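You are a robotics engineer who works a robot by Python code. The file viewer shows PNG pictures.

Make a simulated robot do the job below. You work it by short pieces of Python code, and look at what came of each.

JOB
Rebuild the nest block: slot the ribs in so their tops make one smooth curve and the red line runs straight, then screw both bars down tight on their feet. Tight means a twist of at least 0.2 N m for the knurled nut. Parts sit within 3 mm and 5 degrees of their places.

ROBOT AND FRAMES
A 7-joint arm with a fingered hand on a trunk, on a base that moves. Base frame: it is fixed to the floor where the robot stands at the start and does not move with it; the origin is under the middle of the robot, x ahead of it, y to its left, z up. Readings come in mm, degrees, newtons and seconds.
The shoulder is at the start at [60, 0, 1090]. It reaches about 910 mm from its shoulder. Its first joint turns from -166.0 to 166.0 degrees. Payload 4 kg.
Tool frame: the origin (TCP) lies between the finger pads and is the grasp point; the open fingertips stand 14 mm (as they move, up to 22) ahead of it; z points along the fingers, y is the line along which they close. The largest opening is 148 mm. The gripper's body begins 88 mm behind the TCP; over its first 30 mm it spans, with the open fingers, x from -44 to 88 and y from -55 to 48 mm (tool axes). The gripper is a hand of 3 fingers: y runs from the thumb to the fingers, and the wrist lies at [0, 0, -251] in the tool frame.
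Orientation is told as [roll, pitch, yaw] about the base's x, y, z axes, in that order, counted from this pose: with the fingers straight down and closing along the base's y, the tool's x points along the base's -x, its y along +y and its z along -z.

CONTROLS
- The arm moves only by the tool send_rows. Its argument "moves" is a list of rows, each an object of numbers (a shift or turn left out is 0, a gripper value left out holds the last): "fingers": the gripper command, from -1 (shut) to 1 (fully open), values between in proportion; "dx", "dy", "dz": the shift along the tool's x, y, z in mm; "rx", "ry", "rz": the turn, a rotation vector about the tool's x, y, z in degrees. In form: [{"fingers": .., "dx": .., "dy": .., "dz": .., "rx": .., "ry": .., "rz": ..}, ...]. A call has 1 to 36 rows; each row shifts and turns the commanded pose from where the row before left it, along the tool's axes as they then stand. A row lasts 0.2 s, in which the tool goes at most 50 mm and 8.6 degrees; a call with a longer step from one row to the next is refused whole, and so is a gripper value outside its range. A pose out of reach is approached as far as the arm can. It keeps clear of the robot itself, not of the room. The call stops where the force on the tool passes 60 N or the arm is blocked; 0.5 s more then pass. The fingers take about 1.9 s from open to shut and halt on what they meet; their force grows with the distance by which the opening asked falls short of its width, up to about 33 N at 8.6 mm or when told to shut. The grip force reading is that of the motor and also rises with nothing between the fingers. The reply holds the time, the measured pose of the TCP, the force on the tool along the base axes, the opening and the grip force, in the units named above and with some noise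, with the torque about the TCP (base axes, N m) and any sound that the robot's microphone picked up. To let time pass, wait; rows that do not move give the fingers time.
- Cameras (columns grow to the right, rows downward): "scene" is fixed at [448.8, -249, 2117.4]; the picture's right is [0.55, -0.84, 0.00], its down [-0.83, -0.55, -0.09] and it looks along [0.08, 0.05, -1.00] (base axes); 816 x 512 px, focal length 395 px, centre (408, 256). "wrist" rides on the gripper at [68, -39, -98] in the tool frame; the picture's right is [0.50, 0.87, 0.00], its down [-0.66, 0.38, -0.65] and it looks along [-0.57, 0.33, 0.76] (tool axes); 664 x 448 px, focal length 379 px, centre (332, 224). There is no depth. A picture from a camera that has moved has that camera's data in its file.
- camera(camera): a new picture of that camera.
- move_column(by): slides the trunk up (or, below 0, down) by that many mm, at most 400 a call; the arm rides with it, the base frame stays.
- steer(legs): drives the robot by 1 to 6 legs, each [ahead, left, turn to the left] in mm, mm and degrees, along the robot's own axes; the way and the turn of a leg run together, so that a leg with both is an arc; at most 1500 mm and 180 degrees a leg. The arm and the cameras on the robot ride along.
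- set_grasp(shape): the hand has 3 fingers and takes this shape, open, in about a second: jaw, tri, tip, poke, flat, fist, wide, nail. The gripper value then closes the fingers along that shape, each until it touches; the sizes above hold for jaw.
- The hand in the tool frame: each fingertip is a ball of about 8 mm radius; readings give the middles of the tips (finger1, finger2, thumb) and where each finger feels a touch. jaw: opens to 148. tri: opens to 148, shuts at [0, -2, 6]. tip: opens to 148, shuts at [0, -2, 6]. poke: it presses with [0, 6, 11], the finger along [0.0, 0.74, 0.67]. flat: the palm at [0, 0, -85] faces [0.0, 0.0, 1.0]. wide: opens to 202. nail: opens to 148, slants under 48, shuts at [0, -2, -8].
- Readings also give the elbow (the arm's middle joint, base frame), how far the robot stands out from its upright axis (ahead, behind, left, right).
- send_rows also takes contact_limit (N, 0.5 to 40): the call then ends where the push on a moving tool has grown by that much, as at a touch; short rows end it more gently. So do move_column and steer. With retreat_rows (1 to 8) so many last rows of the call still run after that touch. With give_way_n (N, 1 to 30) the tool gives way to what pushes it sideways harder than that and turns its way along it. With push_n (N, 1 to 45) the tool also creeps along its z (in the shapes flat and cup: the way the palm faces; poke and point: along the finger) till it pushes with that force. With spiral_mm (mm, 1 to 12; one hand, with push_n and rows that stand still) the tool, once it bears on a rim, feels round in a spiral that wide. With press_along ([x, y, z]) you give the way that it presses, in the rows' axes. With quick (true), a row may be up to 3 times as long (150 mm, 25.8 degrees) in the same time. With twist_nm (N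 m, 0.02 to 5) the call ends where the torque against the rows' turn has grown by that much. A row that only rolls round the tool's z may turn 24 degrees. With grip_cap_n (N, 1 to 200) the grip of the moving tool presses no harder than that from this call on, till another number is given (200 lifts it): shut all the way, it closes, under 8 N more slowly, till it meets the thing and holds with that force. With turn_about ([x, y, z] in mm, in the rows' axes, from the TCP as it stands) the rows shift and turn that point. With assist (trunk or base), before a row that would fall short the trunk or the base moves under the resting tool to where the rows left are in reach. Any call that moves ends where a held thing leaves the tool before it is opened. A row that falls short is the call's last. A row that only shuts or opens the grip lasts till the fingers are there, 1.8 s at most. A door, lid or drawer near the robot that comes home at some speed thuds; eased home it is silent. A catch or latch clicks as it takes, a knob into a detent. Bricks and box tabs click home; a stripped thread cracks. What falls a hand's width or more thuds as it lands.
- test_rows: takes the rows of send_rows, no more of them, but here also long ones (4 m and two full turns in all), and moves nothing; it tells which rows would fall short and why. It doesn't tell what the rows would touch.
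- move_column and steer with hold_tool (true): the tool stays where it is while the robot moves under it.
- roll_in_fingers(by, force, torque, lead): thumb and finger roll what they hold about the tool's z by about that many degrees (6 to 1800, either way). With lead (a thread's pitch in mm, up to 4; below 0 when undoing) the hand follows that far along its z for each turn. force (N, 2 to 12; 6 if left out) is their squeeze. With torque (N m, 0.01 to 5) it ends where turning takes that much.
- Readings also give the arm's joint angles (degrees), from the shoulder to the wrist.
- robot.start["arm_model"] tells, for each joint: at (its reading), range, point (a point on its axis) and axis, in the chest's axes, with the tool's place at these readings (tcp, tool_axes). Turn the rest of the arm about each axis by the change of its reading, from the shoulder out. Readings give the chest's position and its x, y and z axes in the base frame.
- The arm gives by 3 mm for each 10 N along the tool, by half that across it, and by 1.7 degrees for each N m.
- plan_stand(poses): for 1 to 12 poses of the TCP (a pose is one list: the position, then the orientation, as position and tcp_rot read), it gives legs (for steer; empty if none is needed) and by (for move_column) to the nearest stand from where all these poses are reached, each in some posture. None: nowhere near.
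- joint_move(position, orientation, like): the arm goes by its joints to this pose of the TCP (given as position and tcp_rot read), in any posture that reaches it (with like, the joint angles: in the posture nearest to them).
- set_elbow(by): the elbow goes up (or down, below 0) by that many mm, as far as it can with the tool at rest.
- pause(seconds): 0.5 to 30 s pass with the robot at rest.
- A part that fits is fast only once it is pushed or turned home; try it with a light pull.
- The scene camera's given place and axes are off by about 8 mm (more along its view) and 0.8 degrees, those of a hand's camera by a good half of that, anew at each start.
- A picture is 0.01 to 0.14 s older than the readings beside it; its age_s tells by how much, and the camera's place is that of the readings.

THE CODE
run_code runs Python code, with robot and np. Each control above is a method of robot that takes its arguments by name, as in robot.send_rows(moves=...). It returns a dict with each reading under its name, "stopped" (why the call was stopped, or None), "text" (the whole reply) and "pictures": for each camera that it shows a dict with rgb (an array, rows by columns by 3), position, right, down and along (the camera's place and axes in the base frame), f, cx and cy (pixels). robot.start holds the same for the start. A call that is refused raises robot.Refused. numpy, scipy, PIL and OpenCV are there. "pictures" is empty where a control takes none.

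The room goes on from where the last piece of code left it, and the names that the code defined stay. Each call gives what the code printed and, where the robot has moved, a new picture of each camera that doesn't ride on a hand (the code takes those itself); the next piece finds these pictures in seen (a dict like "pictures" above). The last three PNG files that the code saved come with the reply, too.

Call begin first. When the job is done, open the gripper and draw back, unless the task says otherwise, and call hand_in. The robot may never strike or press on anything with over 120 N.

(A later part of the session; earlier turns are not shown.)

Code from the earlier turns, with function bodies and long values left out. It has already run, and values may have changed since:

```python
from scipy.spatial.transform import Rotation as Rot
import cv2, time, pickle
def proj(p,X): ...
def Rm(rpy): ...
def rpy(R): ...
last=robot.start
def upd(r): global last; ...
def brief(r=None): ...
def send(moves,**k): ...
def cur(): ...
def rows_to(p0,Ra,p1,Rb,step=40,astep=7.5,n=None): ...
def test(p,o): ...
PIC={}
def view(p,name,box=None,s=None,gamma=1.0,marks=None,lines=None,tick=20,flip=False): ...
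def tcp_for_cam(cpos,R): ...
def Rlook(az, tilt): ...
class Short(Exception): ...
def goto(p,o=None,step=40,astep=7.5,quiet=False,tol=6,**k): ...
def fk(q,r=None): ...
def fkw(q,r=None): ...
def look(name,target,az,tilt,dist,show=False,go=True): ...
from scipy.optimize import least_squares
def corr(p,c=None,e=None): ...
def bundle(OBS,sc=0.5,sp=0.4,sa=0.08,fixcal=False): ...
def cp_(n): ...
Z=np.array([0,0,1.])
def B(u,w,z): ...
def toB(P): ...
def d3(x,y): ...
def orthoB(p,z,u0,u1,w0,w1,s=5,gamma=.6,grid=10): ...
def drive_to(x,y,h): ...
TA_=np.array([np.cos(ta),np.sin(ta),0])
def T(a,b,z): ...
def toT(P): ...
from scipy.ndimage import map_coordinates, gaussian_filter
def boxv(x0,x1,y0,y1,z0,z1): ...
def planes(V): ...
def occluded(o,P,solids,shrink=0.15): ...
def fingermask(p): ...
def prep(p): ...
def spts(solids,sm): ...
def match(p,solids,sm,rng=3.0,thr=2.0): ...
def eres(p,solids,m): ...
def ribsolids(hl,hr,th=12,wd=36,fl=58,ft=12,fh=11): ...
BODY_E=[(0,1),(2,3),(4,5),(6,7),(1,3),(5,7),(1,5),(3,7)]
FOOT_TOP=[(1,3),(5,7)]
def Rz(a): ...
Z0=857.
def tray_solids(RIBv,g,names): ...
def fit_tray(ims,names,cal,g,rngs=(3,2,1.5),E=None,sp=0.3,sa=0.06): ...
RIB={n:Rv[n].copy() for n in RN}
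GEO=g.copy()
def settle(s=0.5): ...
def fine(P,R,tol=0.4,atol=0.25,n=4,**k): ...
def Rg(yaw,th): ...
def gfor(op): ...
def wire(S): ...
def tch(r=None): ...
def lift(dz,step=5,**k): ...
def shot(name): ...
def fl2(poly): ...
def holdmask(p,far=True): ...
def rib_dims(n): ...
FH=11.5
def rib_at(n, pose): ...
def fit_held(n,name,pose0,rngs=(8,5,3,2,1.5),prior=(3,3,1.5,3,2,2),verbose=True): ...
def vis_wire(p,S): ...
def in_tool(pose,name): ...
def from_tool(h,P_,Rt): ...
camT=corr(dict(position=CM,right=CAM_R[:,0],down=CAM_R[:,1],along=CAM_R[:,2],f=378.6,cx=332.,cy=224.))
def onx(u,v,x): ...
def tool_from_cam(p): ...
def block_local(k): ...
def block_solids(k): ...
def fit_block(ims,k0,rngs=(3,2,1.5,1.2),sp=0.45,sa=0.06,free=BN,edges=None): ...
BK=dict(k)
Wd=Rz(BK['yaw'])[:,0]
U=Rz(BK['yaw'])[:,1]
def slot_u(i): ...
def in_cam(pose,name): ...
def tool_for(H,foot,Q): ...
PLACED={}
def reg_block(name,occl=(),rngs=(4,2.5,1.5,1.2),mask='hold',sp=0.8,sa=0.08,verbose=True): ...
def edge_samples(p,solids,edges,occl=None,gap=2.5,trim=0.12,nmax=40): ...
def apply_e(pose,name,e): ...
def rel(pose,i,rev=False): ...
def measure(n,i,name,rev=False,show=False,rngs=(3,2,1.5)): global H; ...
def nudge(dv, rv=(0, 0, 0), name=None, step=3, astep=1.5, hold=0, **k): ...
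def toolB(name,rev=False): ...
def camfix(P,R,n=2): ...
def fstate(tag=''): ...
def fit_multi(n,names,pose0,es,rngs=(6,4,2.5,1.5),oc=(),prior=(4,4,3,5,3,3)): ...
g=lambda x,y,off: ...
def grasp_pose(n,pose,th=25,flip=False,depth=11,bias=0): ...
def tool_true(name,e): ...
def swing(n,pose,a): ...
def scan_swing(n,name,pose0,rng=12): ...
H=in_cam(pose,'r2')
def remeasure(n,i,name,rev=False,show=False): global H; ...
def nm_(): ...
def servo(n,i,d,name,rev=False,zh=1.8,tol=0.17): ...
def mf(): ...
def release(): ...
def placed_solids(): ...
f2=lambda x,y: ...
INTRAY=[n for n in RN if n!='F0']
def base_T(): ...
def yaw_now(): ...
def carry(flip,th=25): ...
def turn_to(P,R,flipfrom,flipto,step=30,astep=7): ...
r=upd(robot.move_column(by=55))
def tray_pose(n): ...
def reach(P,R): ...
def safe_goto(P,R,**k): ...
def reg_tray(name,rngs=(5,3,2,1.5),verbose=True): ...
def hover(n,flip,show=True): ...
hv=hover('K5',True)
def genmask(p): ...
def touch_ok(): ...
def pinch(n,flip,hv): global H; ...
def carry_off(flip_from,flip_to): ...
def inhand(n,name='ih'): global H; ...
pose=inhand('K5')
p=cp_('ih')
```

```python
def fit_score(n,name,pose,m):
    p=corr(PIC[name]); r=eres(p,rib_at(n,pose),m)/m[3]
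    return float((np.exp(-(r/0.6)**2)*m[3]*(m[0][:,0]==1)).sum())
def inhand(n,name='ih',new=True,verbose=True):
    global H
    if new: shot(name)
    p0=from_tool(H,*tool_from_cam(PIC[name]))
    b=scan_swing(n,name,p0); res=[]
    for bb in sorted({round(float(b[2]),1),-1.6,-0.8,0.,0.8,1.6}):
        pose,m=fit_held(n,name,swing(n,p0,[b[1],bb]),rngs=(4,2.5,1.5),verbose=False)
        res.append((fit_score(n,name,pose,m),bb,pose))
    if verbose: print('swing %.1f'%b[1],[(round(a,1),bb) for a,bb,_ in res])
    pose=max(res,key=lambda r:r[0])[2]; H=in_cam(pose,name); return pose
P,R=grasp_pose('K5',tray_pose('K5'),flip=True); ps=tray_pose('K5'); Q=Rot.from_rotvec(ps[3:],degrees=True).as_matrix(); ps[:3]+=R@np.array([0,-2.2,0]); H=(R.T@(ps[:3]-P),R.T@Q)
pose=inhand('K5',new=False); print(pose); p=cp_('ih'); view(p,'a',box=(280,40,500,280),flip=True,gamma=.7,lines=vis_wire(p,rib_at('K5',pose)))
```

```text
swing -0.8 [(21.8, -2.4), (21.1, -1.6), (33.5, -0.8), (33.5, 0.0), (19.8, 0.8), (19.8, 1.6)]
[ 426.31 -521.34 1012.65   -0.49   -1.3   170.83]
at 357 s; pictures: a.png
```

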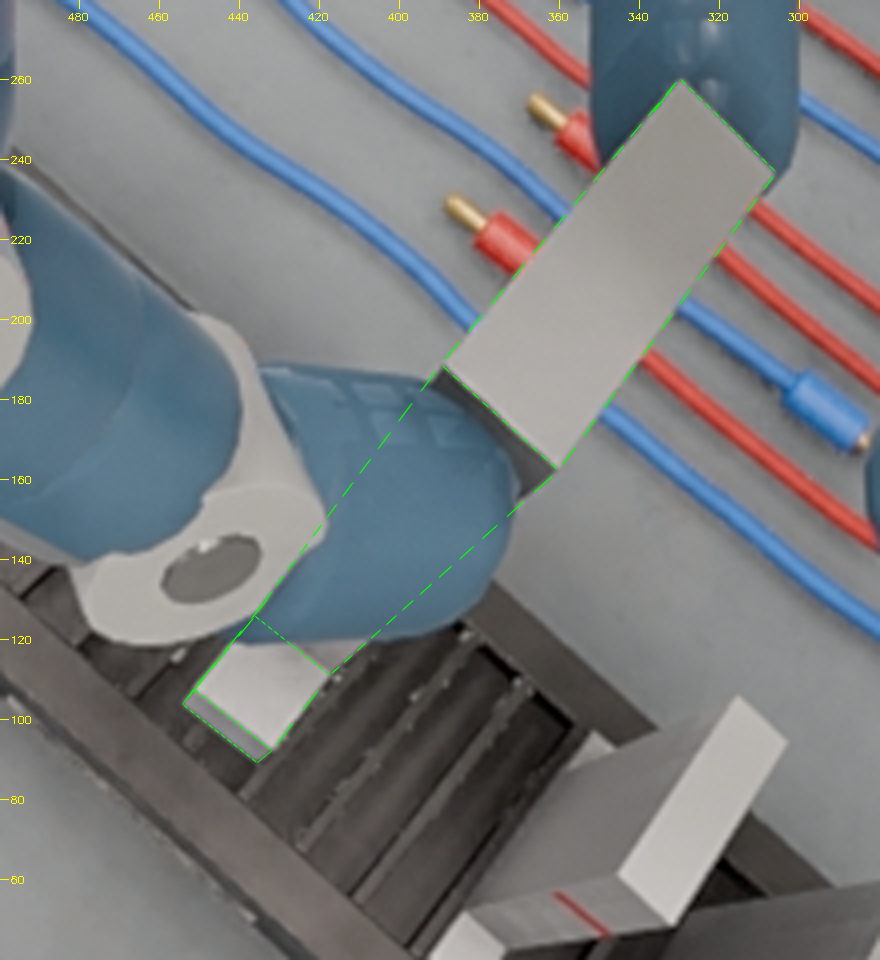

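```python
def servo(n,i,d,name,rev=False,zh=2.0,tol=0.25,uo=0):
    for j in range(4):
        if abs(d[3])<0.6 and abs(d[4])<0.45 and abs(d[5])<0.3: break
        rv=-d[3:]*(np.abs(d[3:])>[0.4,0.3,0.2])*0.9
        nudge([-d[0],uo-d[1],max(6,d[2]-10)-d[2]],rv,name); settle(); name=nm_(); d=measure(n,i,name,rev,rngs=(2.5,1.5))
    for j in range(9):
        if abs(d[0])<tol and abs(d[1])<tol and abs(d[2]-zh)<0.8: return d,name
        k=1.0 if j==0 else 0.75
        nudge([-d[0]*k,-d[1]*k,(zh-d[2])*(abs(zh-d[2])>0.5)],(0,0,0),name); settle(); name=nm_(); d=measure(n,i,name,rev,rngs=(2.5,1.5))
    return d,name
def approach(n,i,rev,uo):
    Q=Rz(BK['yaw']+(180 if rev else 0))
    P,R=tool_for(H,B(slot_u(i)+uo,0,1000),Q); safe_goto(P,R,step=20,astep=3,quiet=True); settle()
    pose=inhand(n,'ap'); e,_=reg_block('ap',rib_at(n,pose),rngs=(5,3,2,1.5)); d=rel(apply_e(pose,'ap',e),i,rev); print('high',d)
    if np.abs(d[:2]-[0,uo]).max()>6: raise Short('odd')
    nudge([-d[0],uo-d[1],-8],-d[3:],'ap'); settle()
    d=measure(n,i,'ap',rev,rngs=(2.5,1.5))
    r=nudge([-d[0],uo-d[1],10-d[2]],(0,0,0),'ap',step=10); settle()
    if not touch_ok() or abs(mf()[2]+1.2)>1.5: fstate(); raise Short('touched')
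    pose=inhand(n,'ap'); return measure(n,i,'ap',rev,rngs=(2.5,1.5)),'ap'
d,nm=approach('K5',14,True,4)
d,nm=servo('K5',14,d,nm,True,uo=2)
d=measure('K5',14,nm,True,show=True,rngs=(2,1.5))
```

```text
swing 10.4 [(12.9, -1.6), (14.5, -0.8), (19.8, -0.0), (16.6, 0.8), (16.1, 1.6)]
reg 420 med 0.27 [ 0.12  1.02 -0.71  0.01 -0.51  0.15] sd [0.77 0.49 0.31 0.08 0.14 0.05]
high [  3.47 -11.88 122.25 -11.31  -0.63  -0.83]
Traceback (most recent call last):
  File "code56", line 22, in <module>
    d,nm=approach('K5',14,True,4)
         ~~~~~~~~^^^^^^^^^^^^^^^^
  File "code56", line 16, in approach
    if np.abs(d[:2]-[0,uo]).max()>6: raise Short('odd')
                                     ^^^^^^^^^^^^^^^^^^
Short: odd
at 359 s; pictures: scene
```

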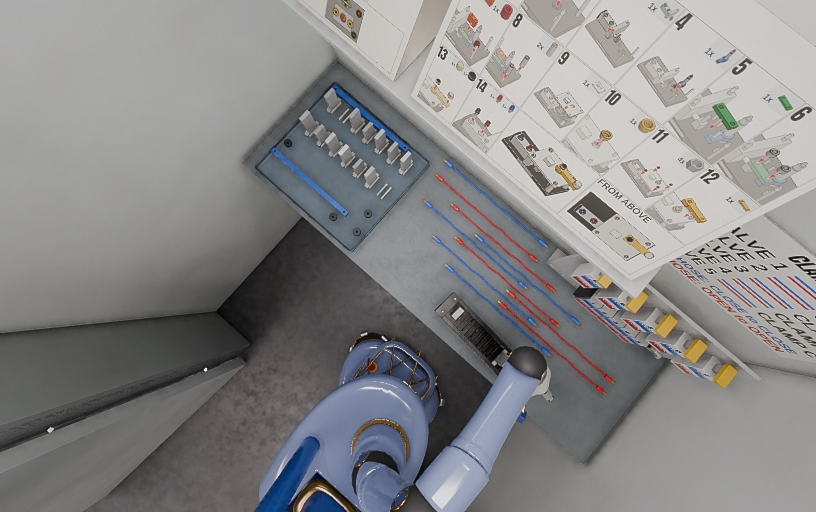

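```python
p=cp_('ap'); view(p,'a',box=(280,20,520,280),flip=True,gamma=.7,lines=vis_wire(p,rib_at('K5',from_tool(H,*tool_from_cam(PIC['ap'])))))
```

```text
at 359 s; pictures: a.png
```

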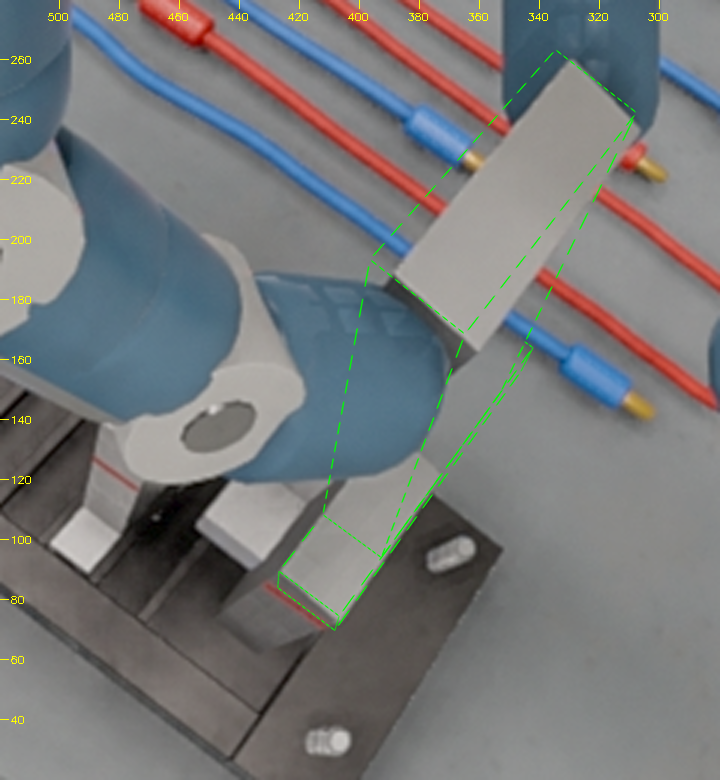

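```python
P,R=grasp_pose('K5',tray_pose('K5'),flip=True); ps=tray_pose('K5'); Q=Rot.from_rotvec(ps[3:],degrees=True).as_matrix(); ps[:3]+=R@np.array([0,-2.2,0]); H=(R.T@(ps[:3]-P),R.T@Q)
def inhand(n,name='ih',new=True,verbose=True,rng=3.2,bs=(-1.6,-0.8,0.,0.8,1.6)):
    global H
    if new: shot(name)
    p0=from_tool(H,*tool_from_cam(PIC[name]))
    b=scan_swing(n,name,p0,rng); res=[]
    for aa in sorted({0.,round(float(b[1]),1)}):
        for bb in bs:
            pose,m=fit_held(n,name,swing(n,p0,[aa,bb]),rngs=(4,2.5,1.5) if len(bs)>1 else (2.5,1.5),verbose=False)
            res.append((fit_score(n,name,pose,m),aa,bb,pose))
    best=max(res,key=lambda r:r[0]); pose=best[3]
    dq=(Rot.from_rotvec(p0[3:],degrees=True).inv()*Rot.from_rotvec(pose[3:],degrees=True)).as_rotvec(degrees=True)
    if verbose: print('inhand score %.1f'%best[0],'change',dq,pose[:3]-p0[:3])
    H=in_cam(pose,name); return pose
pose=inhand('K5','ih',new=False)
def approach(n,i,rev,uo,move=True):
    Q=Rz(BK['yaw']+(180 if rev else 0))
    P,R=tool_for(H,B(slot_u(i)+uo,0,1000),Q)
    if move: safe_goto(P,R,step=20,astep=3,quiet=True); settle()
    def meas_high():
        shot('ap'); pose=from_tool(H,*tool_from_cam(PIC['ap'])); e,_=reg_block('ap',rib_at(n,pose),rngs=(5,3,2,1.5),verbose=False); d=rel(apply_e(pose,'ap',e),i,rev); print('high',d); return d
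    d=meas_high()
    if np.abs(d[:2]-[0,uo]).max()>6: raise Short('odd')
    nudge([-d[0],uo-d[1],-8],-d[3:],'ap'); settle(); d=meas_high()
    if np.abs(d[:2]-[0,uo]).max()>1.2:
        nudge([-d[0]*.8,(uo-d[1])*.8,-3],(0,0,0),'ap'); settle(); d=meas_high()
    r=nudge([-d[0],uo-d[1],10-d[2]],(0,0,0),'ap',step=10); settle()
    if not touch_ok() or abs(mf()[2]+1.2)>1.5: fstate(); raise Short('touched')
    pose=inhand(n,'ap',bs=(0.,)); return measure(n,i,'ap',rev,rngs=(2,1.5)),'ap'
d,nm=approach('K5',14,True,4,move=False)
d,nm=servo('K5',14,d,nm,True,uo=2)
d=measure('K5',14,nm,True,show=True,rngs=(2,1.5))
```

```text
inhand score 33.5 change [-0.88  0.   -0.06] [-0.46  1.79 -0.08]
high [  3.04   5.28 119.59  -0.28  -0.53   0.01]
high [ -1.54   5.03 112.44  -0.02   0.39  -0.11]
high [ -0.65   4.29 109.61  -0.01   0.47  -0.14]
inhand score 32.1 change [-0.15  0.05  0.01] [ 0.14  0.18 -0.01]
ap foot vs slot (w,u,z; tilt w,u; yaw) [-2.42  3.85  9.87  0.2   0.32 -0.03] n 153 477
m11 foot vs slot (w,u,z; tilt w,u; yaw) [1.12 0.68 1.73 0.37 0.4  0.02] n 159 424
m0 foot vs slot (w,u,z; tilt w,u; yaw) [0.37 1.01 1.86 0.76 0.41 0.06] n 158 422
m1 foot vs slot (w,u,z; tilt w,u; yaw) [ 0.29 -0.    1.73  0.14  0.48  0.05] n 159 425
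m2 foot vs slot (w,u,z; tilt w,u; yaw) [0.1  1.37 2.01 1.01 0.48 0.11] n 156 422
m3 foot vs slot (w,u,z; tilt w,u; yaw) [-0.28  1.42  1.99  1.05  0.45  0.02] n 157 429
m4 foot vs slot (w,u,z; tilt w,u; yaw) [-0.15  0.9   1.88  0.72  0.43  0.05] n 157 426
m5 foot vs slot (w,u,z; tilt w,u; yaw) [-0.24  1.39  1.99  1.03  0.42  0.  ] n 155 425
m6 foot vs slot (w,u,z; tilt w,u; yaw) [-0.29  0.86  1.91  0.69  0.46  0.11] n 158 425
m7 foot vs slot (w,u,z; tilt w,u; yaw) [-0.19  0.82  1.82  0.67  0.48  0.08] n 158 425
fit 158 foot pts 37 med 0.11 d [ 0. -0.  0. -0.  0. -0.] sd [0.07 0.02 0.12 0.06 0.04 0.13]
reg 424 med 0.19 [ 1.07 -0.72 -0.03 -0.   -0.05  0.02] sd [0.17 0.16 0.13 0.04 0.05 0.04]
m7 foot vs slot (w,u,z; tilt w,u; yaw) [-0.19  0.83  1.82  0.67  0.47  0.07] n 158 424
at 374 s; pictures: scene, a.png
```

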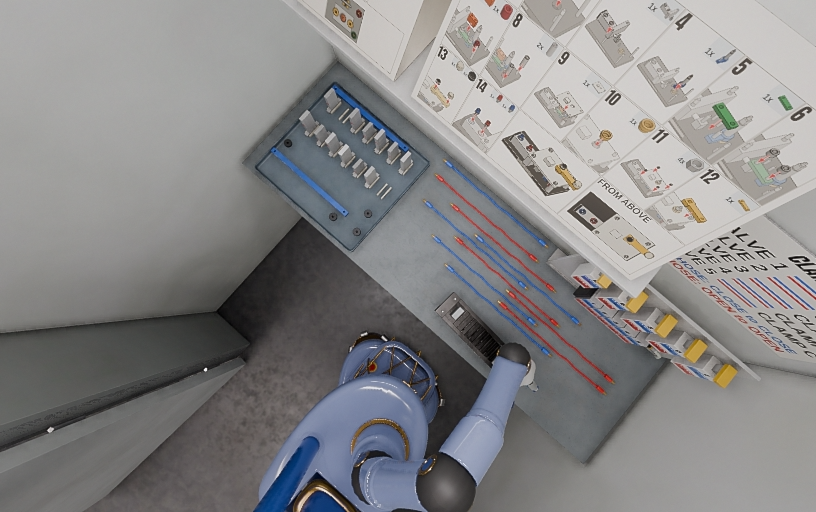

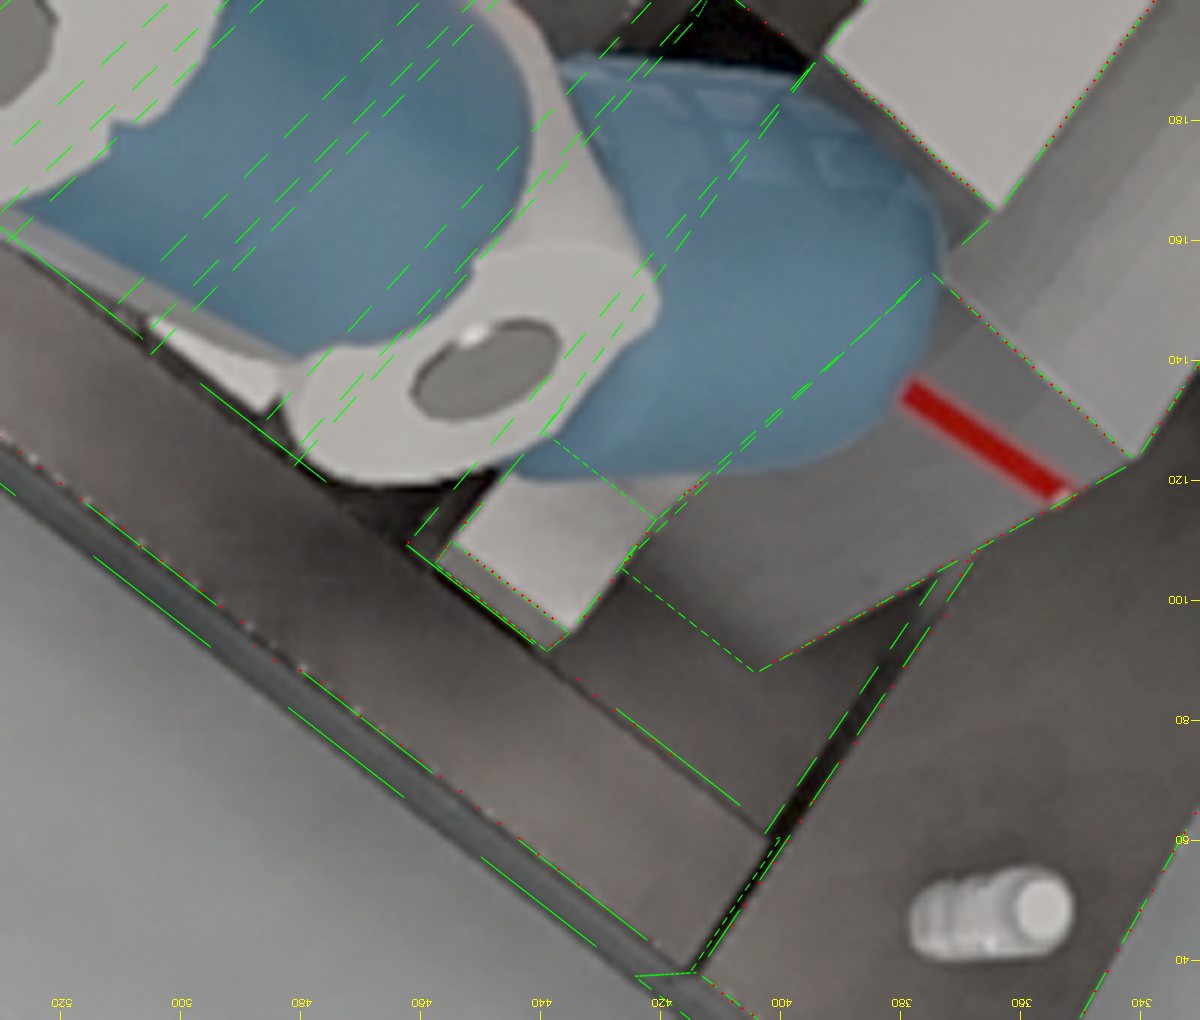

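```python
settle(1); print(mf()@np.array([Wd,U,Z]).T)
nudge([0,5,1],(0,0,0),nm); settle(1); nm=nm_(); inhand('K5',nm,bs=(0.,)); d=measure('K5',14,nm,True,rngs=(2,1.5)); print(mf()@np.array([Wd,U,Z]).T)
```

```text
[-1.15  9.9  -0.74]
inhand score 30.0 change [-0.05  0.26 -1.13] [ 0.11 -0.32  0.67]
m8 foot vs slot (w,u,z; tilt w,u; yaw) [ 0.62  1.61  2.82  0.6   0.25 -1.13] n 76 432
[-0.88  3.96 -2.36]
at 377 s; pictures: scene
```

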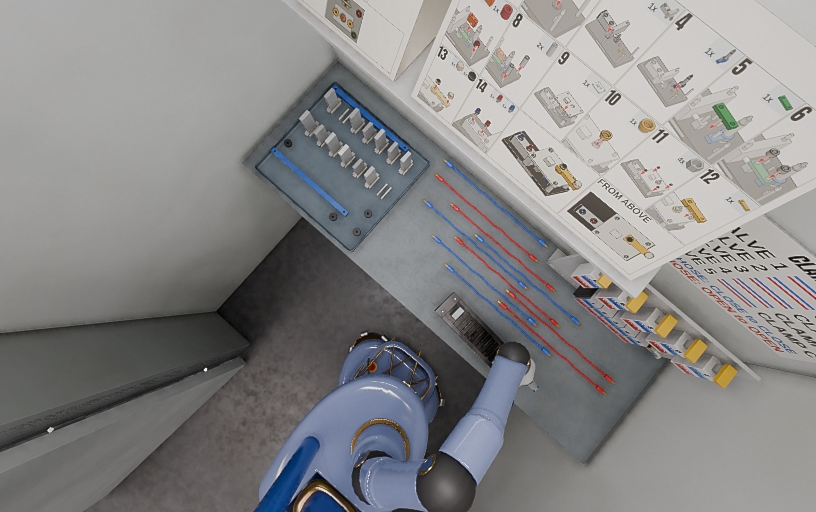

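```python
def fB(): return mf()@np.array([Wd,U,Z]).T
nudge([0,5,1],(0,0,0),nm); settle(1); print(fB()); nm=nm_(); inhand('K5',nm); d=measure('K5',14,nm,True,rngs=(2,1.5),show=True); fstate()
```

```text
[ 0.13 -0.01 -1.4 ]
inhand score 35.3 change [ 3.31 -1.37  0.03] [-4.05 -4.13  2.62]
fit 84 foot pts 41 med 0.11 d [ 0.   -0.01  0.   -0.    0.    0.03] sd [0.09 0.13 0.16 0.24 0.05 0.62]
reg 449 med 0.18 [ 0.44 -1.93  1.06 -0.09  0.02 -0.08] sd [0.17 0.19 0.13 0.05 0.05 0.05]
m9 foot vs slot (w,u,z; tilt w,u; yaw) [-2.23  0.38  7.59 -2.77  1.63 -1.06] n 84 449
 t 378.7 op 33.6 gf 0.1 [[22.5, 11.1, 5.7], [-23.0, 11.4, 6.2], [-0.4, -24.2, 6.4]] [0.12, -0.04, -1.4] ['touch: [[19.1, 11.1, 6.0], [-18.4, 11.0, 6.2], -]']
at 379 s; pictures: scene, a.png
```

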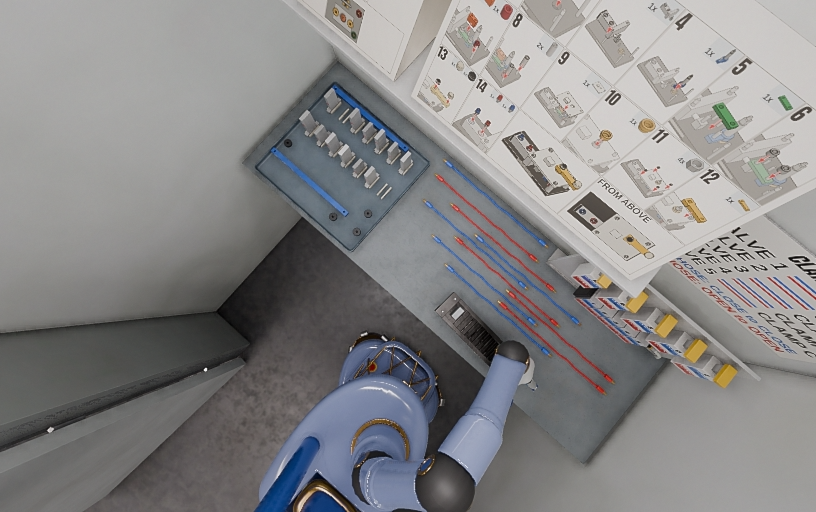

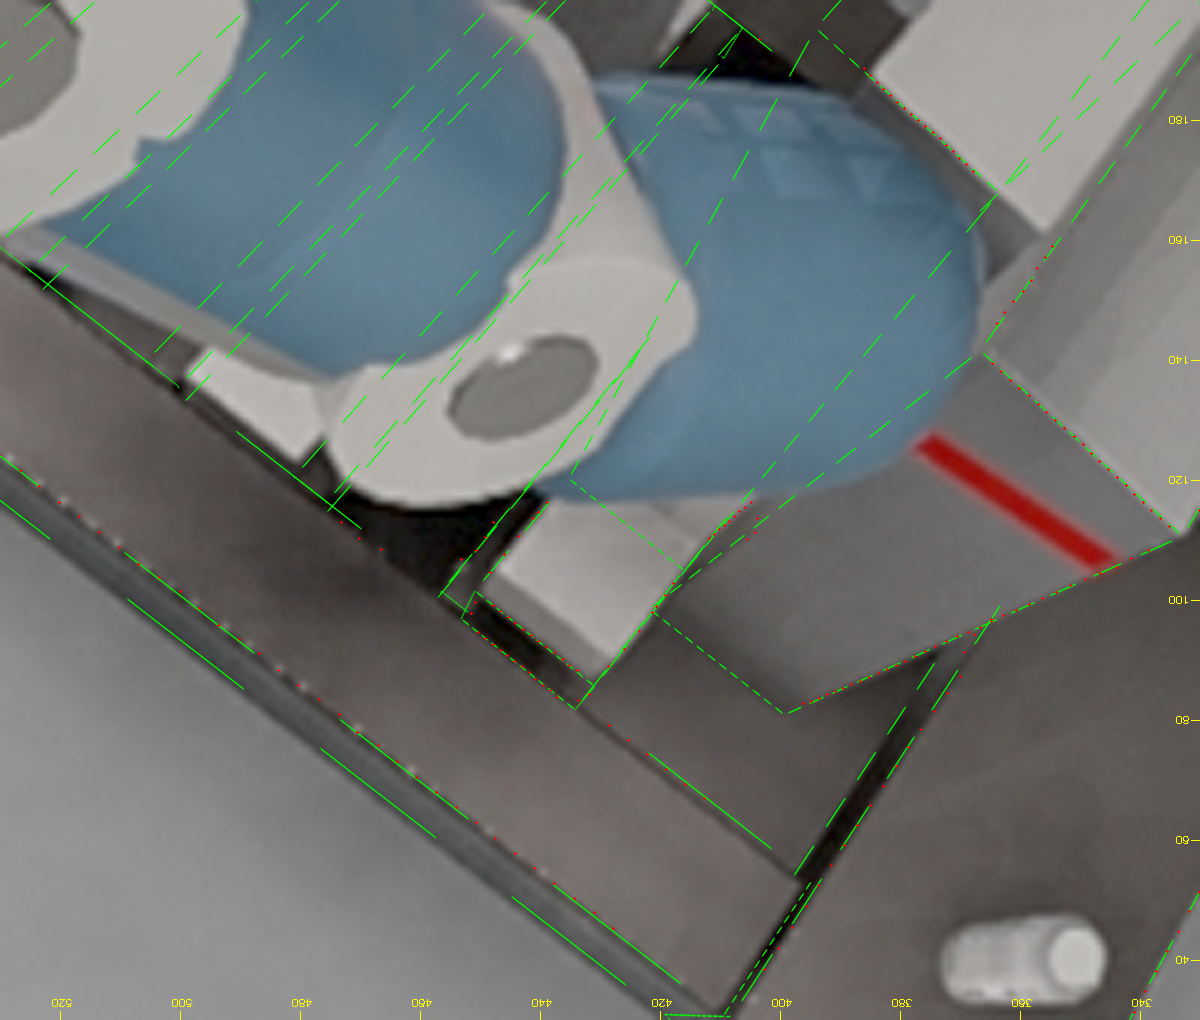

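```python
def samp(g,q): return map_coordinates(g,[q[...,1]-.5,q[...,0]-.5],order=1,mode='nearest')
def find_held(n,name,pose0,arng=5,brng=2,trng=4):
    p0=PIC[name]; G=prep(p0); g=(G[0]+G[1]+G[2])/3; p=corr(p0); mk=holdmask(p0,far=False)
    hl,hr=rib_dims(n); Q=Rot.from_rotvec(pose0[3:],degrees=True).as_matrix()
    zt=lambda y:(hl+hr)/2+(hl-hr)*y/12
    inn=[];out=[]
    for x in np.linspace(-15,15,9):
        for s in(-1,1): inn.append([x,s*5.5,zt(s*5.5)]); out.append([x,s*6.55,zt(s*6.55)])
    for y in np.linspace(-4.5,4.5,7):
        for s in(-1,1): inn.append([s*17.4,y,zt(y)]); out.append([s*18.6,y,zt(y)])
    inn=np.array(inn);out=np.array(out)
    D=np.array([[dx,dy,0] for dx in np.arange(-trng,trng+.1,.3) for dy in np.arange(-trng,trng+.1,.3)])
    qi=proj(p,(inn[None]+D[:,None])@Q.T+pose0[:3]); qo=proj(p,(out[None]+D[:,None])@Q.T+pose0[:3])
    dv=np.sqrt(sum((samp(gg,qi)-samp(gg,qo))**2 for gg in G)/3)*np.where(samp(g,qi)>samp(g,qo),1,.4)
    sc=np.minimum(dv,25).sum(1)-2*(D**2).sum(1); ps=pose0.copy(); ps[:3]+=Q@D[sc.argmax()]
    sg=np.sign((np.array(p['position'])-pose0[:3])@Q[:,0]); ys=np.linspace(-4.5,4.5,6); xs=sg*np.linspace(20.5,27.5,6)
    A=np.array([[x,y,FH] for x in xs for y in (-5.1,5.1)]+[[sg*28.2,y,FH] for y in ys]+[[sg*29.1,y,3] for y in ys])
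    Bo=np.array([[x,y,FH] for x in xs for y in (-7.,7.)]+[[sg*29.1,y,FH/2] for y in ys]+[[sg*29.9,y,0] for y in ys])
    best=None
    for a in np.arange(-arng,arng+.01,.25):
        for b in np.arange(-brng,brng+.01,.2):
            q=swing(n,ps,[a,b]); Q2=Rot.from_rotvec(q[3:],degrees=True).as_matrix()
            qi=proj(p,A@Q2.T+q[:3]); qo=proj(p,Bo@Q2.T+q[:3])
            ok=~mk[qi[:,1].astype(int),qi[:,0].astype(int)]&~mk[qo[:,1].astype(int),qo[:,0].astype(int)]
            vi,vo=samp(g,qi),samp(g,qo); dv=vi-vo
            s_=np.clip(dv,-30,30); s_[12:18]=np.clip(dv[12:18],-20,20)*1.5
            sc_=s_[ok].sum()+0.15*vi[12:18].sum()-3*a*a-4*b*b
            if best is None or sc_>best[0]: best=(sc_,a,b,q)
    return best[3],(round(float(best[0])),best[1],round(float(best[2]),1),D[sc.argmax()] if False else np.round(Q.T@(ps[:3]-pose0[:3]),1)[:2])
def inhand(n,name='ih',new=True,verbose=True,ref=None,**k):
    global H
    if new: shot(name)
    p0=from_tool(H if ref is None else ref,*tool_from_cam(PIC[name]))
    ps,info=find_held(n,name,p0,**k)
    pose,m=fit_held(n,name,ps,rngs=(2.2,1.6,1.5),verbose=False,prior=(2,2,1.5,2,1.2,1.2))
    sc=fit_score(n,name,pose,m)
    if verbose: print('inhand',info,'score %.1f n %d'%(sc,len(m[0])))
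    H=in_cam(pose,name); return pose
def H_nominal(n,flip):
    P,R=grasp_pose(n,tray_pose(n),flip=flip); ps=tray_pose(n); Q=Rot.from_rotvec(ps[3:],degrees=True).as_matrix(); ps[:3]+=R@np.array([0,-2.2,0]); return (R.T@(ps[:3]-P),R.T@Q)
Hn=H_nominal('K5',True)
for q in ['ih','m7','m9']: 
    pose=inhand('K5',q,new=False,ref=Hn); print(H[0],Rot.from_matrix(Hn[1].T@H[1]).as_rotvec(degrees=True))
def measure(n,i,name,rev=False,show=False,ref=None,verbose=False,**k):
    pose=inhand(n,name,ref=ref,verbose=verbose or show,**k)
    e,m2=reg_block(name,rib_at(n,pose),verbose=show); pw=apply_e(pose,name,e); d=rel(pw,i,rev)
    print(name,'foot vs slot',d,'F',np.round(fB(),1) if 'mean force' in last else '')
    if show:
        p=corr(PIC[name],None,e)
        view(p,'a',box=(330,50,510,210),s=5,gamma=.6,flip=True,lines=vis_wire(p,list(block_solids(BK))+rib_at(n,pw)+placed_solids()))
    return d
d=measure('K5',14,'m9',True,show=True); nm='m9'
```

```text
inhand (817, np.float64(-0.25), -0.0, array([ 0.5, -0.4])) score 33.5 n 147
[ 0.74 52.21 87.58] [-0.88  0.   -0.06]
inhand (749, np.float64(-0.75), -0.0, array([ 0.5, -1.3])) score 34.0 n 158
[ 0.84 54.05 86.93] [-1.28 -0.05  0.03]
inhand (836, np.float64(0.25), -0.8, array([-0.1,  1.4])) score 32.6 n 158
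[ 0.76 49.47 87.65] [-0.27 -0.01 -0.1 ]
inhand (849, np.float64(0.25), -0.0, array([0.5, 0.2])) score 32.6 n 160
reg 449 med 0.20 [ 0.42 -1.95  1.04 -0.09  0.01 -0.07] sd [0.16 0.2  0.13 0.05 0.05 0.05]
m9 foot vs slot [ 0.7   1.13  5.65 -0.55  0.43 -0.12] F [ 0.1 -0.  -1.4]
at 379 s; pictures: a.png
```

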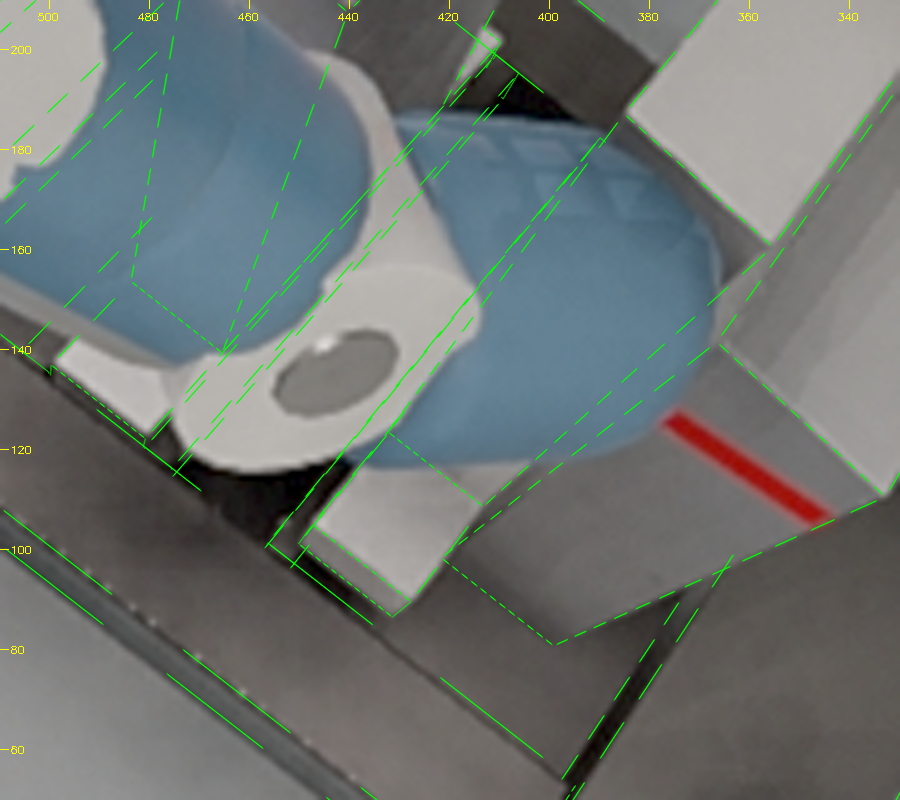

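```python
SM=dict(arng=2,brng=1.2,trng=2.1)
def servo(n,i,d,name,rev=False,zh=2.0,tol=0.27,uo=0,tilt=0,rot=True):
    for j in range(4):
        e=d[3:]-[tilt,0,0]
        if not rot or (abs(e[0])<(0.4 if tilt else 0.6) and abs(e[1])<0.5 and abs(e[2])<0.3): break
        rv=-e*(np.abs(e)>[0.3,0.3,0.2])*0.9
        nudge([-d[0]*.8,(uo-d[1])*.8,max(6,d[2]-10)-d[2]],rv,name); settle(); name=nm_(); d=measure(n,i,name,rev,**SM)
    for j in range(10):
        if np.linalg.norm(fB()[:2])>2.0: raise Short('side force')
        if abs(d[0])<tol and abs(d[1])<tol and abs(d[2]-zh)<0.8: return d,name
        k=0.75
        zt=zh if max(abs(d[0]),abs(d[1]))<1.5 else max(zh,min(d[2],4))
        nudge([-d[0]*k,-d[1]*k,(zt-d[2])*(abs(zt-d[2])>0.5)],(0,0,0),name); settle(); name=nm_(); d=measure(n,i,name,rev,**SM)
    return d,name
def insert(n,i,d,name,rev=False):
    for tr in range(4):
        nudge([-d[0]*.5,-d[1]*.5,-2.2-d[2]],name=name,step=1.2); settle(); name=nm_(); d=measure(n,i,name,rev,**SM)
        if d[2]<-1.0 and fB()[2]<1.0: break
        print('on the rim; again')
        nudge([0,0,4],name=name,step=1.5); settle(); name=nm_(); d=measure(n,i,name,rev)
        d,name=servo(n,i,d,name,rev,rot=False,tol=0.2)
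    else: raise Short('does not go in')
    for tr in range(3):
        r=nudge([0,np.radians(d[3])*90*0.7,-9.5-d[2]],name=name,step=1,contact_limit=3); settle(); name=nm_(); d=measure(n,i,name,rev,**SM)
        if d[2]<-7.0: break
    else: raise Short('not seated')
    return d,name
def finish(n,i,rev,show=True):
    release(); shot('_'); Pt,Rt=tool_from_cam(PIC['_'])
    send(rows_to(Pt,Rt,Pt+[0,0,12],Rt,4)); 
    if tch(): fstate(); raise Short('touch in lift')
    send(rows_to(Pt,Rt,Pt+[0,0,40],Rt,10)); PLACED[i]=(n,rev); settle()
    shot('p%d'%i); e,_=reg_block('p%d'%i,verbose=False); p=corr(PIC['p%d'%i],None,e)
    if show: view(p,'a',box=(240,20,560,280),s=3,flip=True,gamma=.7,lines=vis_wire(p,placed_solids()))
d,nm=servo('K5',14,d,nm,True,rot=False)
d,nm=insert('K5',14,d,nm,True)
finish('K5',14,True)
```

```text
m10 foot vs slot [ 0.53  1.94  2.45 -0.07 -0.05 -0.15] F [ 0.4  0.2 -0.8]
m11 foot vs slot [ 1.76  1.05 -0.47  0.43 -0.48 -0.12] F [ 0.1 -0.2  2.9]
m0 foot vs slot [-0.62  1.71  2.29  0.96  0.07 -0.04] F [ 0.3 -0.1 -1.5]
m1 foot vs slot [-0.75  1.08  1.48  0.79  0.26  0.03] F [-0.1  0.2 -1.4]
m2 foot vs slot [-0.63  1.25  1.81  0.91  0.22 -0.01] F [-0.2  2.7 -2.2]
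Traceback (most recent call last):
  File "code62", line 36, in <module>
    d,nm=servo('K5',14,d,nm,True,rot=False)
         ~~~~~^^^^^^^^^^^^^^^^^^^^^^^^^^^^^
  File "code62", line 10, in servo
    if np.linalg.norm(fB()[:2])>2.0: raise Short('side force')
                                     ^^^^^^^^^^^^^^^^^^^^^^^^^
Short: side force
at 385 s; pictures: scene
```

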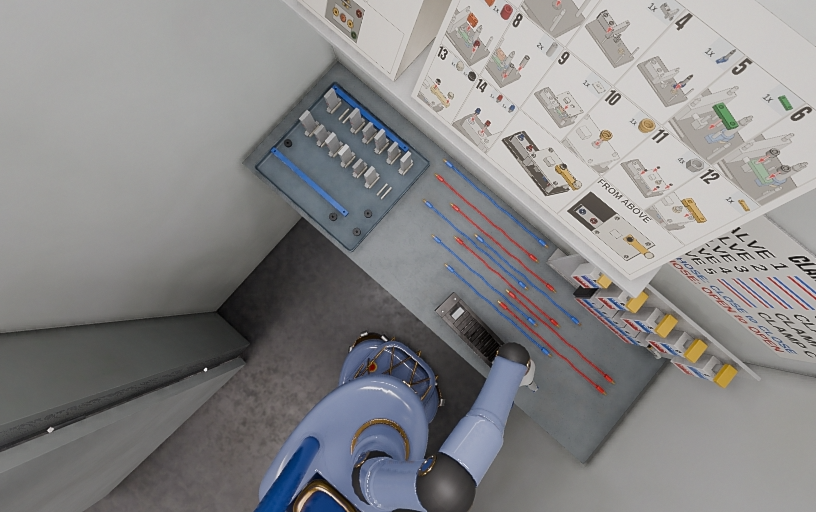

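```python
nudge([0,5,6],(0,0,0),nm); settle(1)
def ms(tag=''):
    global d,nm
    nm=nm_(); pose=inhand('K5',nm,verbose=False,**SM); e,_=reg_block(nm,rib_at('K5',pose),verbose=False); d=rel(apply_e(pose,nm,e),14,True)
    print(tag,d,last['joint angles'],last['chest position'])
ms('start')
settle(2); ms('wait')
send([{}]); settle(); ms('zero')
send([{}]*5); settle(); ms('zero5')
for dv in [[0,1,0],[0,-1,0],[1,0,0],[-1,0,0],[0,0,-1],[0,0,1],[0,.5,0],[0,-.5,0]]:
    nudge(dv,(0,0,0),nm); settle(); ms(str(dv))
settle(2); ms('wait')
```

```text
start [-0.33  3.39  8.02  0.71  0.43  0.27] [9.3, 24.9, 3.4, 113.2, -37.7, 48.4, -64.2] [-15.3, -412.4, 1141.2]
wait [-0.19  2.51  8.58  0.45  0.36  0.07] [9.3, 24.9, 3.4, 113.2, -37.7, 48.4, -64.2] [-15.3, -412.4, 1141.2]
zero [-0.33  2.57  8.68  0.46  0.39  0.17] [9.3, 24.9, 3.4, 113.2, -37.7, 48.4, -64.2] [-15.3, -412.4, 1141.2]
zero5 [-0.35  2.55  8.68  0.47  0.39  0.17] [9.3, 24.9, 3.4, 113.2, -37.7, 48.4, -64.2] [-15.3, -412.4, 1141.2]
[0, 1, 0] [-0.32  3.88  8.67  0.41  0.53  0.25] [9.2, 24.8, 3.4, 113.2, -37.6, 48.6, -64.1] [-15.3, -412.4, 1141.2]
[0, -1, 0] [-0.11  2.64  8.28  0.5   0.43  0.08] [9.3, 24.9, 3.4, 113.2, -37.7, 48.4, -64.2] [-15.3, -412.4, 1141.2]
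[1, 0, 0] [0.71 3.23 8.57 0.44 0.47 0.03] [9.3, 25.0, 3.4, 113.0, -37.6, 48.6, -64.3] [-15.3, -412.4, 1141.2]
[-1, 0, 0] [-0.04  3.91  8.19  0.38  0.4  -0.04] [9.2, 24.9, 3.4, 113.2, -37.7, 48.5, -64.1] [-15.3, -412.4, 1141.2]
[0, 0, -1] [ 0.79  3.29  7.66  0.41  0.42 -0.08] [9.2, 25.1, 3.4, 113.0, -37.7, 48.4, -64.1] [-15.3, -412.4, 1141.2]
[0, 0, 1] [ 0.94  3.26  8.95  0.44  0.42 -0.03] [9.3, 25.0, 3.4, 113.0, -37.6, 48.6, -64.3] [-15.3, -412.4, 1141.2]
[0, 0.5, 0] [-0.02  4.18  9.09  0.38  0.41 -0.04] [9.2, 24.8, 3.5, 113.2, -37.6, 48.6, -64.1] [-15.3, -412.4, 1141.2]
[0, -0.5, 0] [-0.52  3.39  8.36  0.4   0.39 -0.05] [9.2, 24.8, 3.4, 113.3, -37.7, 48.4, -64.1] [-15.3, -412.4, 1141.2]
wait [-0.62  3.44  8.23  0.42  0.48  0.  ] [9.2, 24.8, 3.4, 113.3, -37.7, 48.4, -64.1] [-15.3, -412.4, 1141.2]
at 402 s; pictures: scene
```

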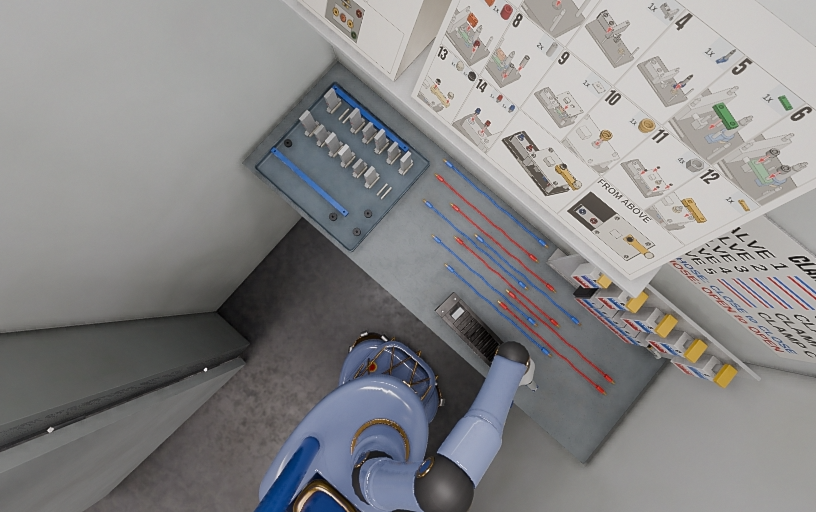

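```python
for dv in [[0,.2,0]]*4+[[.2,0,0]]*3:
    nudge(dv,(0,0,0),nm); settle(); ms(str(dv))
for dv in [[0,-1,0],[0,0,-1.5],[0,0,1.5]]:
    nudge(dv,(0,0,0),nm,step=.15); settle(); ms('slow'+str(dv))
```

```text
[0, 0.2, 0] [-1.03  4.07  8.06  0.42  0.47  0.06] [9.2, 24.8, 3.4, 113.4, -37.7, 48.4, -64.0] [-15.3, -412.4, 1141.2]
[0, 0.2, 0] [-0.95  4.01  8.15  0.41  0.4  -0.  ] [9.2, 24.8, 3.4, 113.4, -37.7, 48.4, -64.0] [-15.3, -412.4, 1141.2]
[0, 0.2, 0] [-0.18  4.74  8.57  0.39  0.4  -0.05] [9.1, 24.9, 3.5, 113.2, -37.7, 48.6, -64.0] [-15.3, -412.4, 1141.2]
[0, 0.2, 0] [-0.6   3.99  7.87  0.43  0.39 -0.02] [9.2, 24.9, 3.4, 113.4, -37.7, 48.4, -64.0] [-15.3, -412.4, 1141.2]
[0.2, 0, 0] [-0.62  4.04  7.86  0.47  0.39  0.01] [9.2, 24.9, 3.4, 113.4, -37.7, 48.4, -64.0] [-15.3, -412.4, 1141.2]
[0.2, 0, 0] [0.09 4.77 8.1  0.41 0.47 0.04] [9.1, 24.9, 3.5, 113.2, -37.7, 48.6, -64.0] [-15.3, -412.4, 1141.2]
[0.2, 0, 0] [ 0.15  4.78  8.27  0.41  0.44 -0.06] [9.1, 24.9, 3.5, 113.2, -37.7, 48.6, -64.0] [-15.3, -412.4, 1141.2]
slow[0, -1, 0] [ 0.74  3.21  8.49  0.43  0.35 -0.08] [9.3, 25.0, 3.4, 113.0, -37.7, 48.5, -64.2] [-15.3, -412.4, 1141.2]
slow[0, 0, -1.5] [ 0.24  3.75  6.57  0.43  0.47 -0.07] [9.2, 25.1, 3.4, 113.2, -37.8, 48.3, -63.9] [-15.3, -412.4, 1141.2]
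slow[0, 0, 1.5] [ 0.65  3.61  7.31  0.42  0.48 -0.04] [9.2, 25.1, 3.4, 113.1, -37.7, 48.4, -64.1] [-15.3, -412.4, 1141.2]
at 416 s; pictures: scene
```

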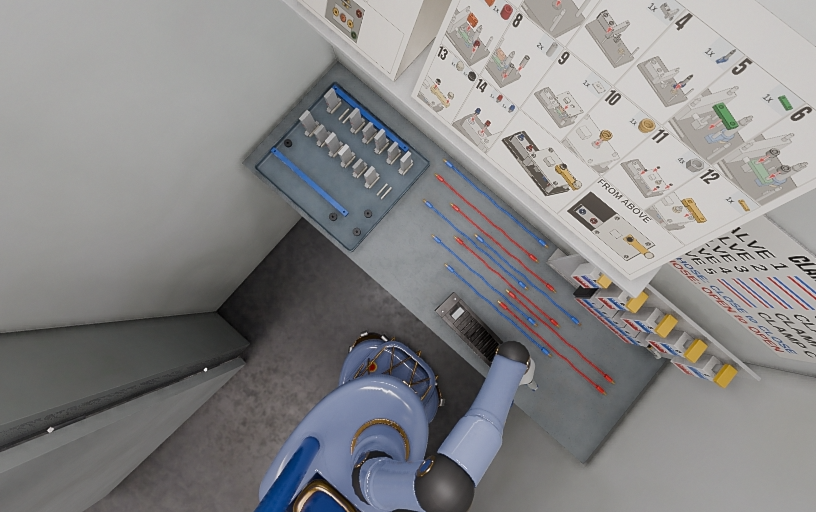

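```python
def align(n,i,d,name,rev,tilt=0,uo=0,z=12):
    for j in range(4):
        e=d[3:]-[tilt,0,0]
        if abs(e[0])<(0.35 if tilt else 0.6) and abs(e[1])<0.5 and abs(e[2])<0.3: break
        rv=-e*(np.abs(e)>[0.3,0.3,0.2])*0.9
        nudge([-d[0]*.8,(uo-d[1])*.8,z-d[2]],rv,name); settle(); name=nm_(); d=measure(n,i,name,rev,**SM)
    return d,name
def glide(n,i,d,name,rev,ut=0.0,tries=6):
    for tr in range(tries):
        for zt in (8.5,6,3.8,1.8):
            if d[2]<zt+1.0: continue
            e=np.array([d[0],d[1]-ut]); k=np.where(np.abs(e)>1.0,0.85,0.6)*(np.abs(e)>0.12)
            nudge([*(-e*k),zt-d[2]],name=name,step=1.5); settle(); name=nm_(); d=measure(n,i,name,rev,**SM)
            if np.linalg.norm(fB()[:2])>2.0: raise Short('side force')
        e=np.array([d[0],d[1]-ut])
        if np.abs(e).max()<0.75:
            nudge([*(-e*0.6*(np.abs(e)>0.2)),-2.2-d[2]],name=name,step=1.2); settle(); name=nm_(); d=measure(n,i,name,rev,**SM)
            if d[2]<-1.2 and fB()[2]<1.0: return d,name
            print('on the rim; again')
        nudge([0,0,9.5-d[2]],name=name,step=2); settle(); name=nm_(); d=measure(n,i,name,rev)
        if abs(d[3])>1.5 or abs(d[4])>0.8 or abs(d[5])>0.5: d,name=align(n,i,d,name,rev)
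    raise Short('does not go in')
def seat(n,i,d,name,rev):
    for tr in range(3):
        r=nudge([0,np.radians(d[3])*90*0.5,-9.5-d[2]],name=name,step=1,contact_limit=3); settle(); name=nm_(); d=measure(n,i,name,rev,**SM)
        if d[2]<-7.0: return d,name
    raise Short('not seated')
d,nm=align('K5',14,d,nm,True,tilt=-0.8,uo=1.5)
d,nm=glide('K5',14,d,nm,True,ut=-0.1)
d,nm=seat('K5',14,d,nm,True)
finish('K5',14,True)
```

```text
m2 foot vs slot [-0.26  2.31 12.65 -0.33  0.15 -0.02] F [-0.  -0.4 -1.7]
m3 foot vs slot [ 0.    1.91 12.57 -0.63  0.1  -0.06] F [ 0.1 -0.3 -1.5]
m4 foot vs slot [-0.54 -0.08  7.4  -0.29  0.14  0.03] F [ 0.3 -0.1 -1.4]
m5 foot vs slot [-0.7  -0.15  6.29 -0.5   0.16  0.17] F [-0.2  0.  -1.4]
m6 foot vs slot [ 0.49 -0.16  4.5  -0.24  0.17  0.16] F [ 0.1  0.2 -1.4]
m7 foot vs slot [ 0.87 -0.14  1.39 -0.44  0.17  0.03] F [-0.1  0.2 -0.7]
m8 foot vs slot [ 0.79  0.38 10.21 -0.59  0.14  0.02] F [ 0.4  0.3 -1. ]
m9 foot vs slot [-0.86 -0.12  7.36 -0.34  0.1   0.06] F [ 0.1  0.2 -1.2]
m10 foot vs slot [-0.05 -0.2   6.79 -0.04  0.14 -0.06] F [ 0.1  0.2 -1.3]
m11 foot vs slot [ 0.42  0.44  3.35 -0.52  0.23  0.08] F [-0.3 -0.1 -1.6]
m0 foot vs slot [ 0.6   0.37  1.7  -0.5   0.22  0.05] F [-0.1 -0.2 -1.4]
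m1 foot vs slot [-0.13 -0.21 -1.62 -0.14 -0.34  0.04] F [ 0.4 -0.4 -0.8]
m2 foot vs slot [ 2.34 -0.32 -8.93 -0.07 -1.1   0.27] F [-0.1  0.4  1.5]
rel t 442.1 op 44.7 gf 0.0 [[25.9, 15.8, 5.2], [-26.1, 15.7, 6.5], [-0.7, -30.1, 5.7]] [-0.09, 0.06, 0.42] []
at 446 s; pictures: scene, a.png
```

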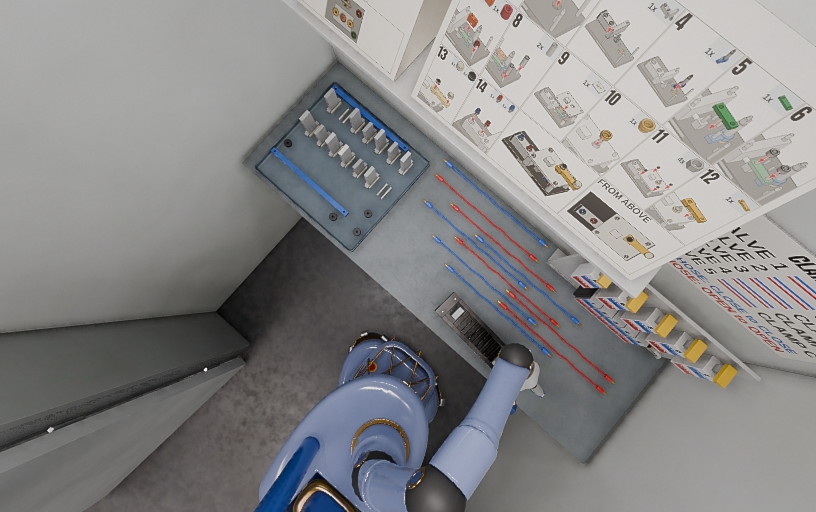

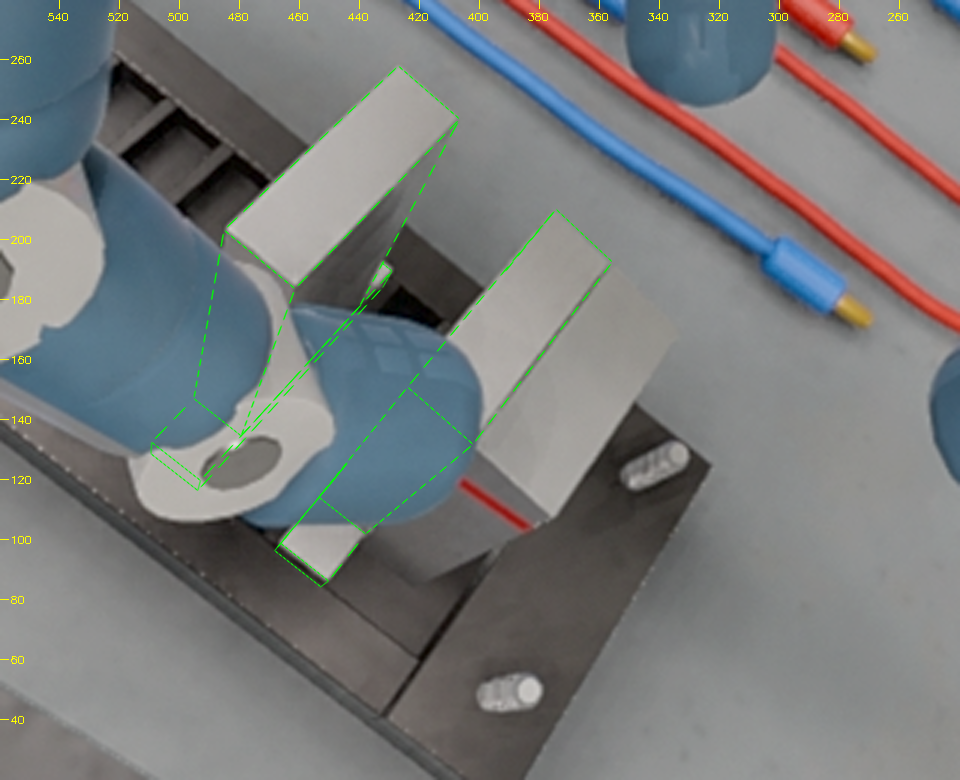

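```python
def measure_fixed(n,i,name,rev):
    shot(name); pose=from_tool(H,*tool_from_cam(PIC[name])); e,_=reg_block(name,rib_at(n,pose),verbose=False); d=rel(apply_e(pose,name,e),i,rev)
    print(name,'fixed',d,'F',np.round(fB(),1)); return d
def seat(n,i,d,name,rev):
    du=np.radians(d[3])*90*0.5
    for tr in range(3):
        r=nudge([0,du,-9.6-d[2]],name=name,step=1,contact_limit=3); settle(); name=nm_(); d=measure_fixed(n,i,name,rev); du=0
        if d[2]<-6.9: return d,name
    raise Short('not seated')
lift(70,20); send([{'fingers':1}])
look('c1',B(-70,0,925),-13,60,300)
view('c1','a',box=(200,120,520,340),flip=True,gamma=.8)
```

```text
c1 tcp [ 280.83 -556.92 1008.21] low tip 981.5028388666661
would fall short: row 6 (row 6: joint 4 at its end (1 is at the shoulder); short by 26.0 mm and 7.0 degrees; the last pose is in reach with the trunk moved by -100.0 mm; with assist the robot looks for a place from which the rows are in reach)
fingertips at the last pose, as now bent (base frame): [[263.0, -479.0, 987.0], [360.0, -574.0, 1028.0], [231.0, -618.0, 987.0]]
Traceback (most recent call last):
  File "code66", line 12, in <module>
    look('c1',B(-70,0,925),-13,60,300)
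    ~~~~^^^^^^^^^^^^^^^^^^^^^^^^^^^^^^
  File "code14", line 15, in look
    safe_goto(P,R,quiet=True); robot.pause(seconds=0.5); upd(robot.pause(seconds=0.5)); shot(name)
    ~~~~~~~~~^^^^^^^^^^^^^^^^
  File "code53", line 9, in safe_goto
    print(t); raise Short('unreachable')
              ^^^^^^^^^^^^^^^^^^^^^^^^^^
Short: unreachable
at 449 s; pictures: scene
```

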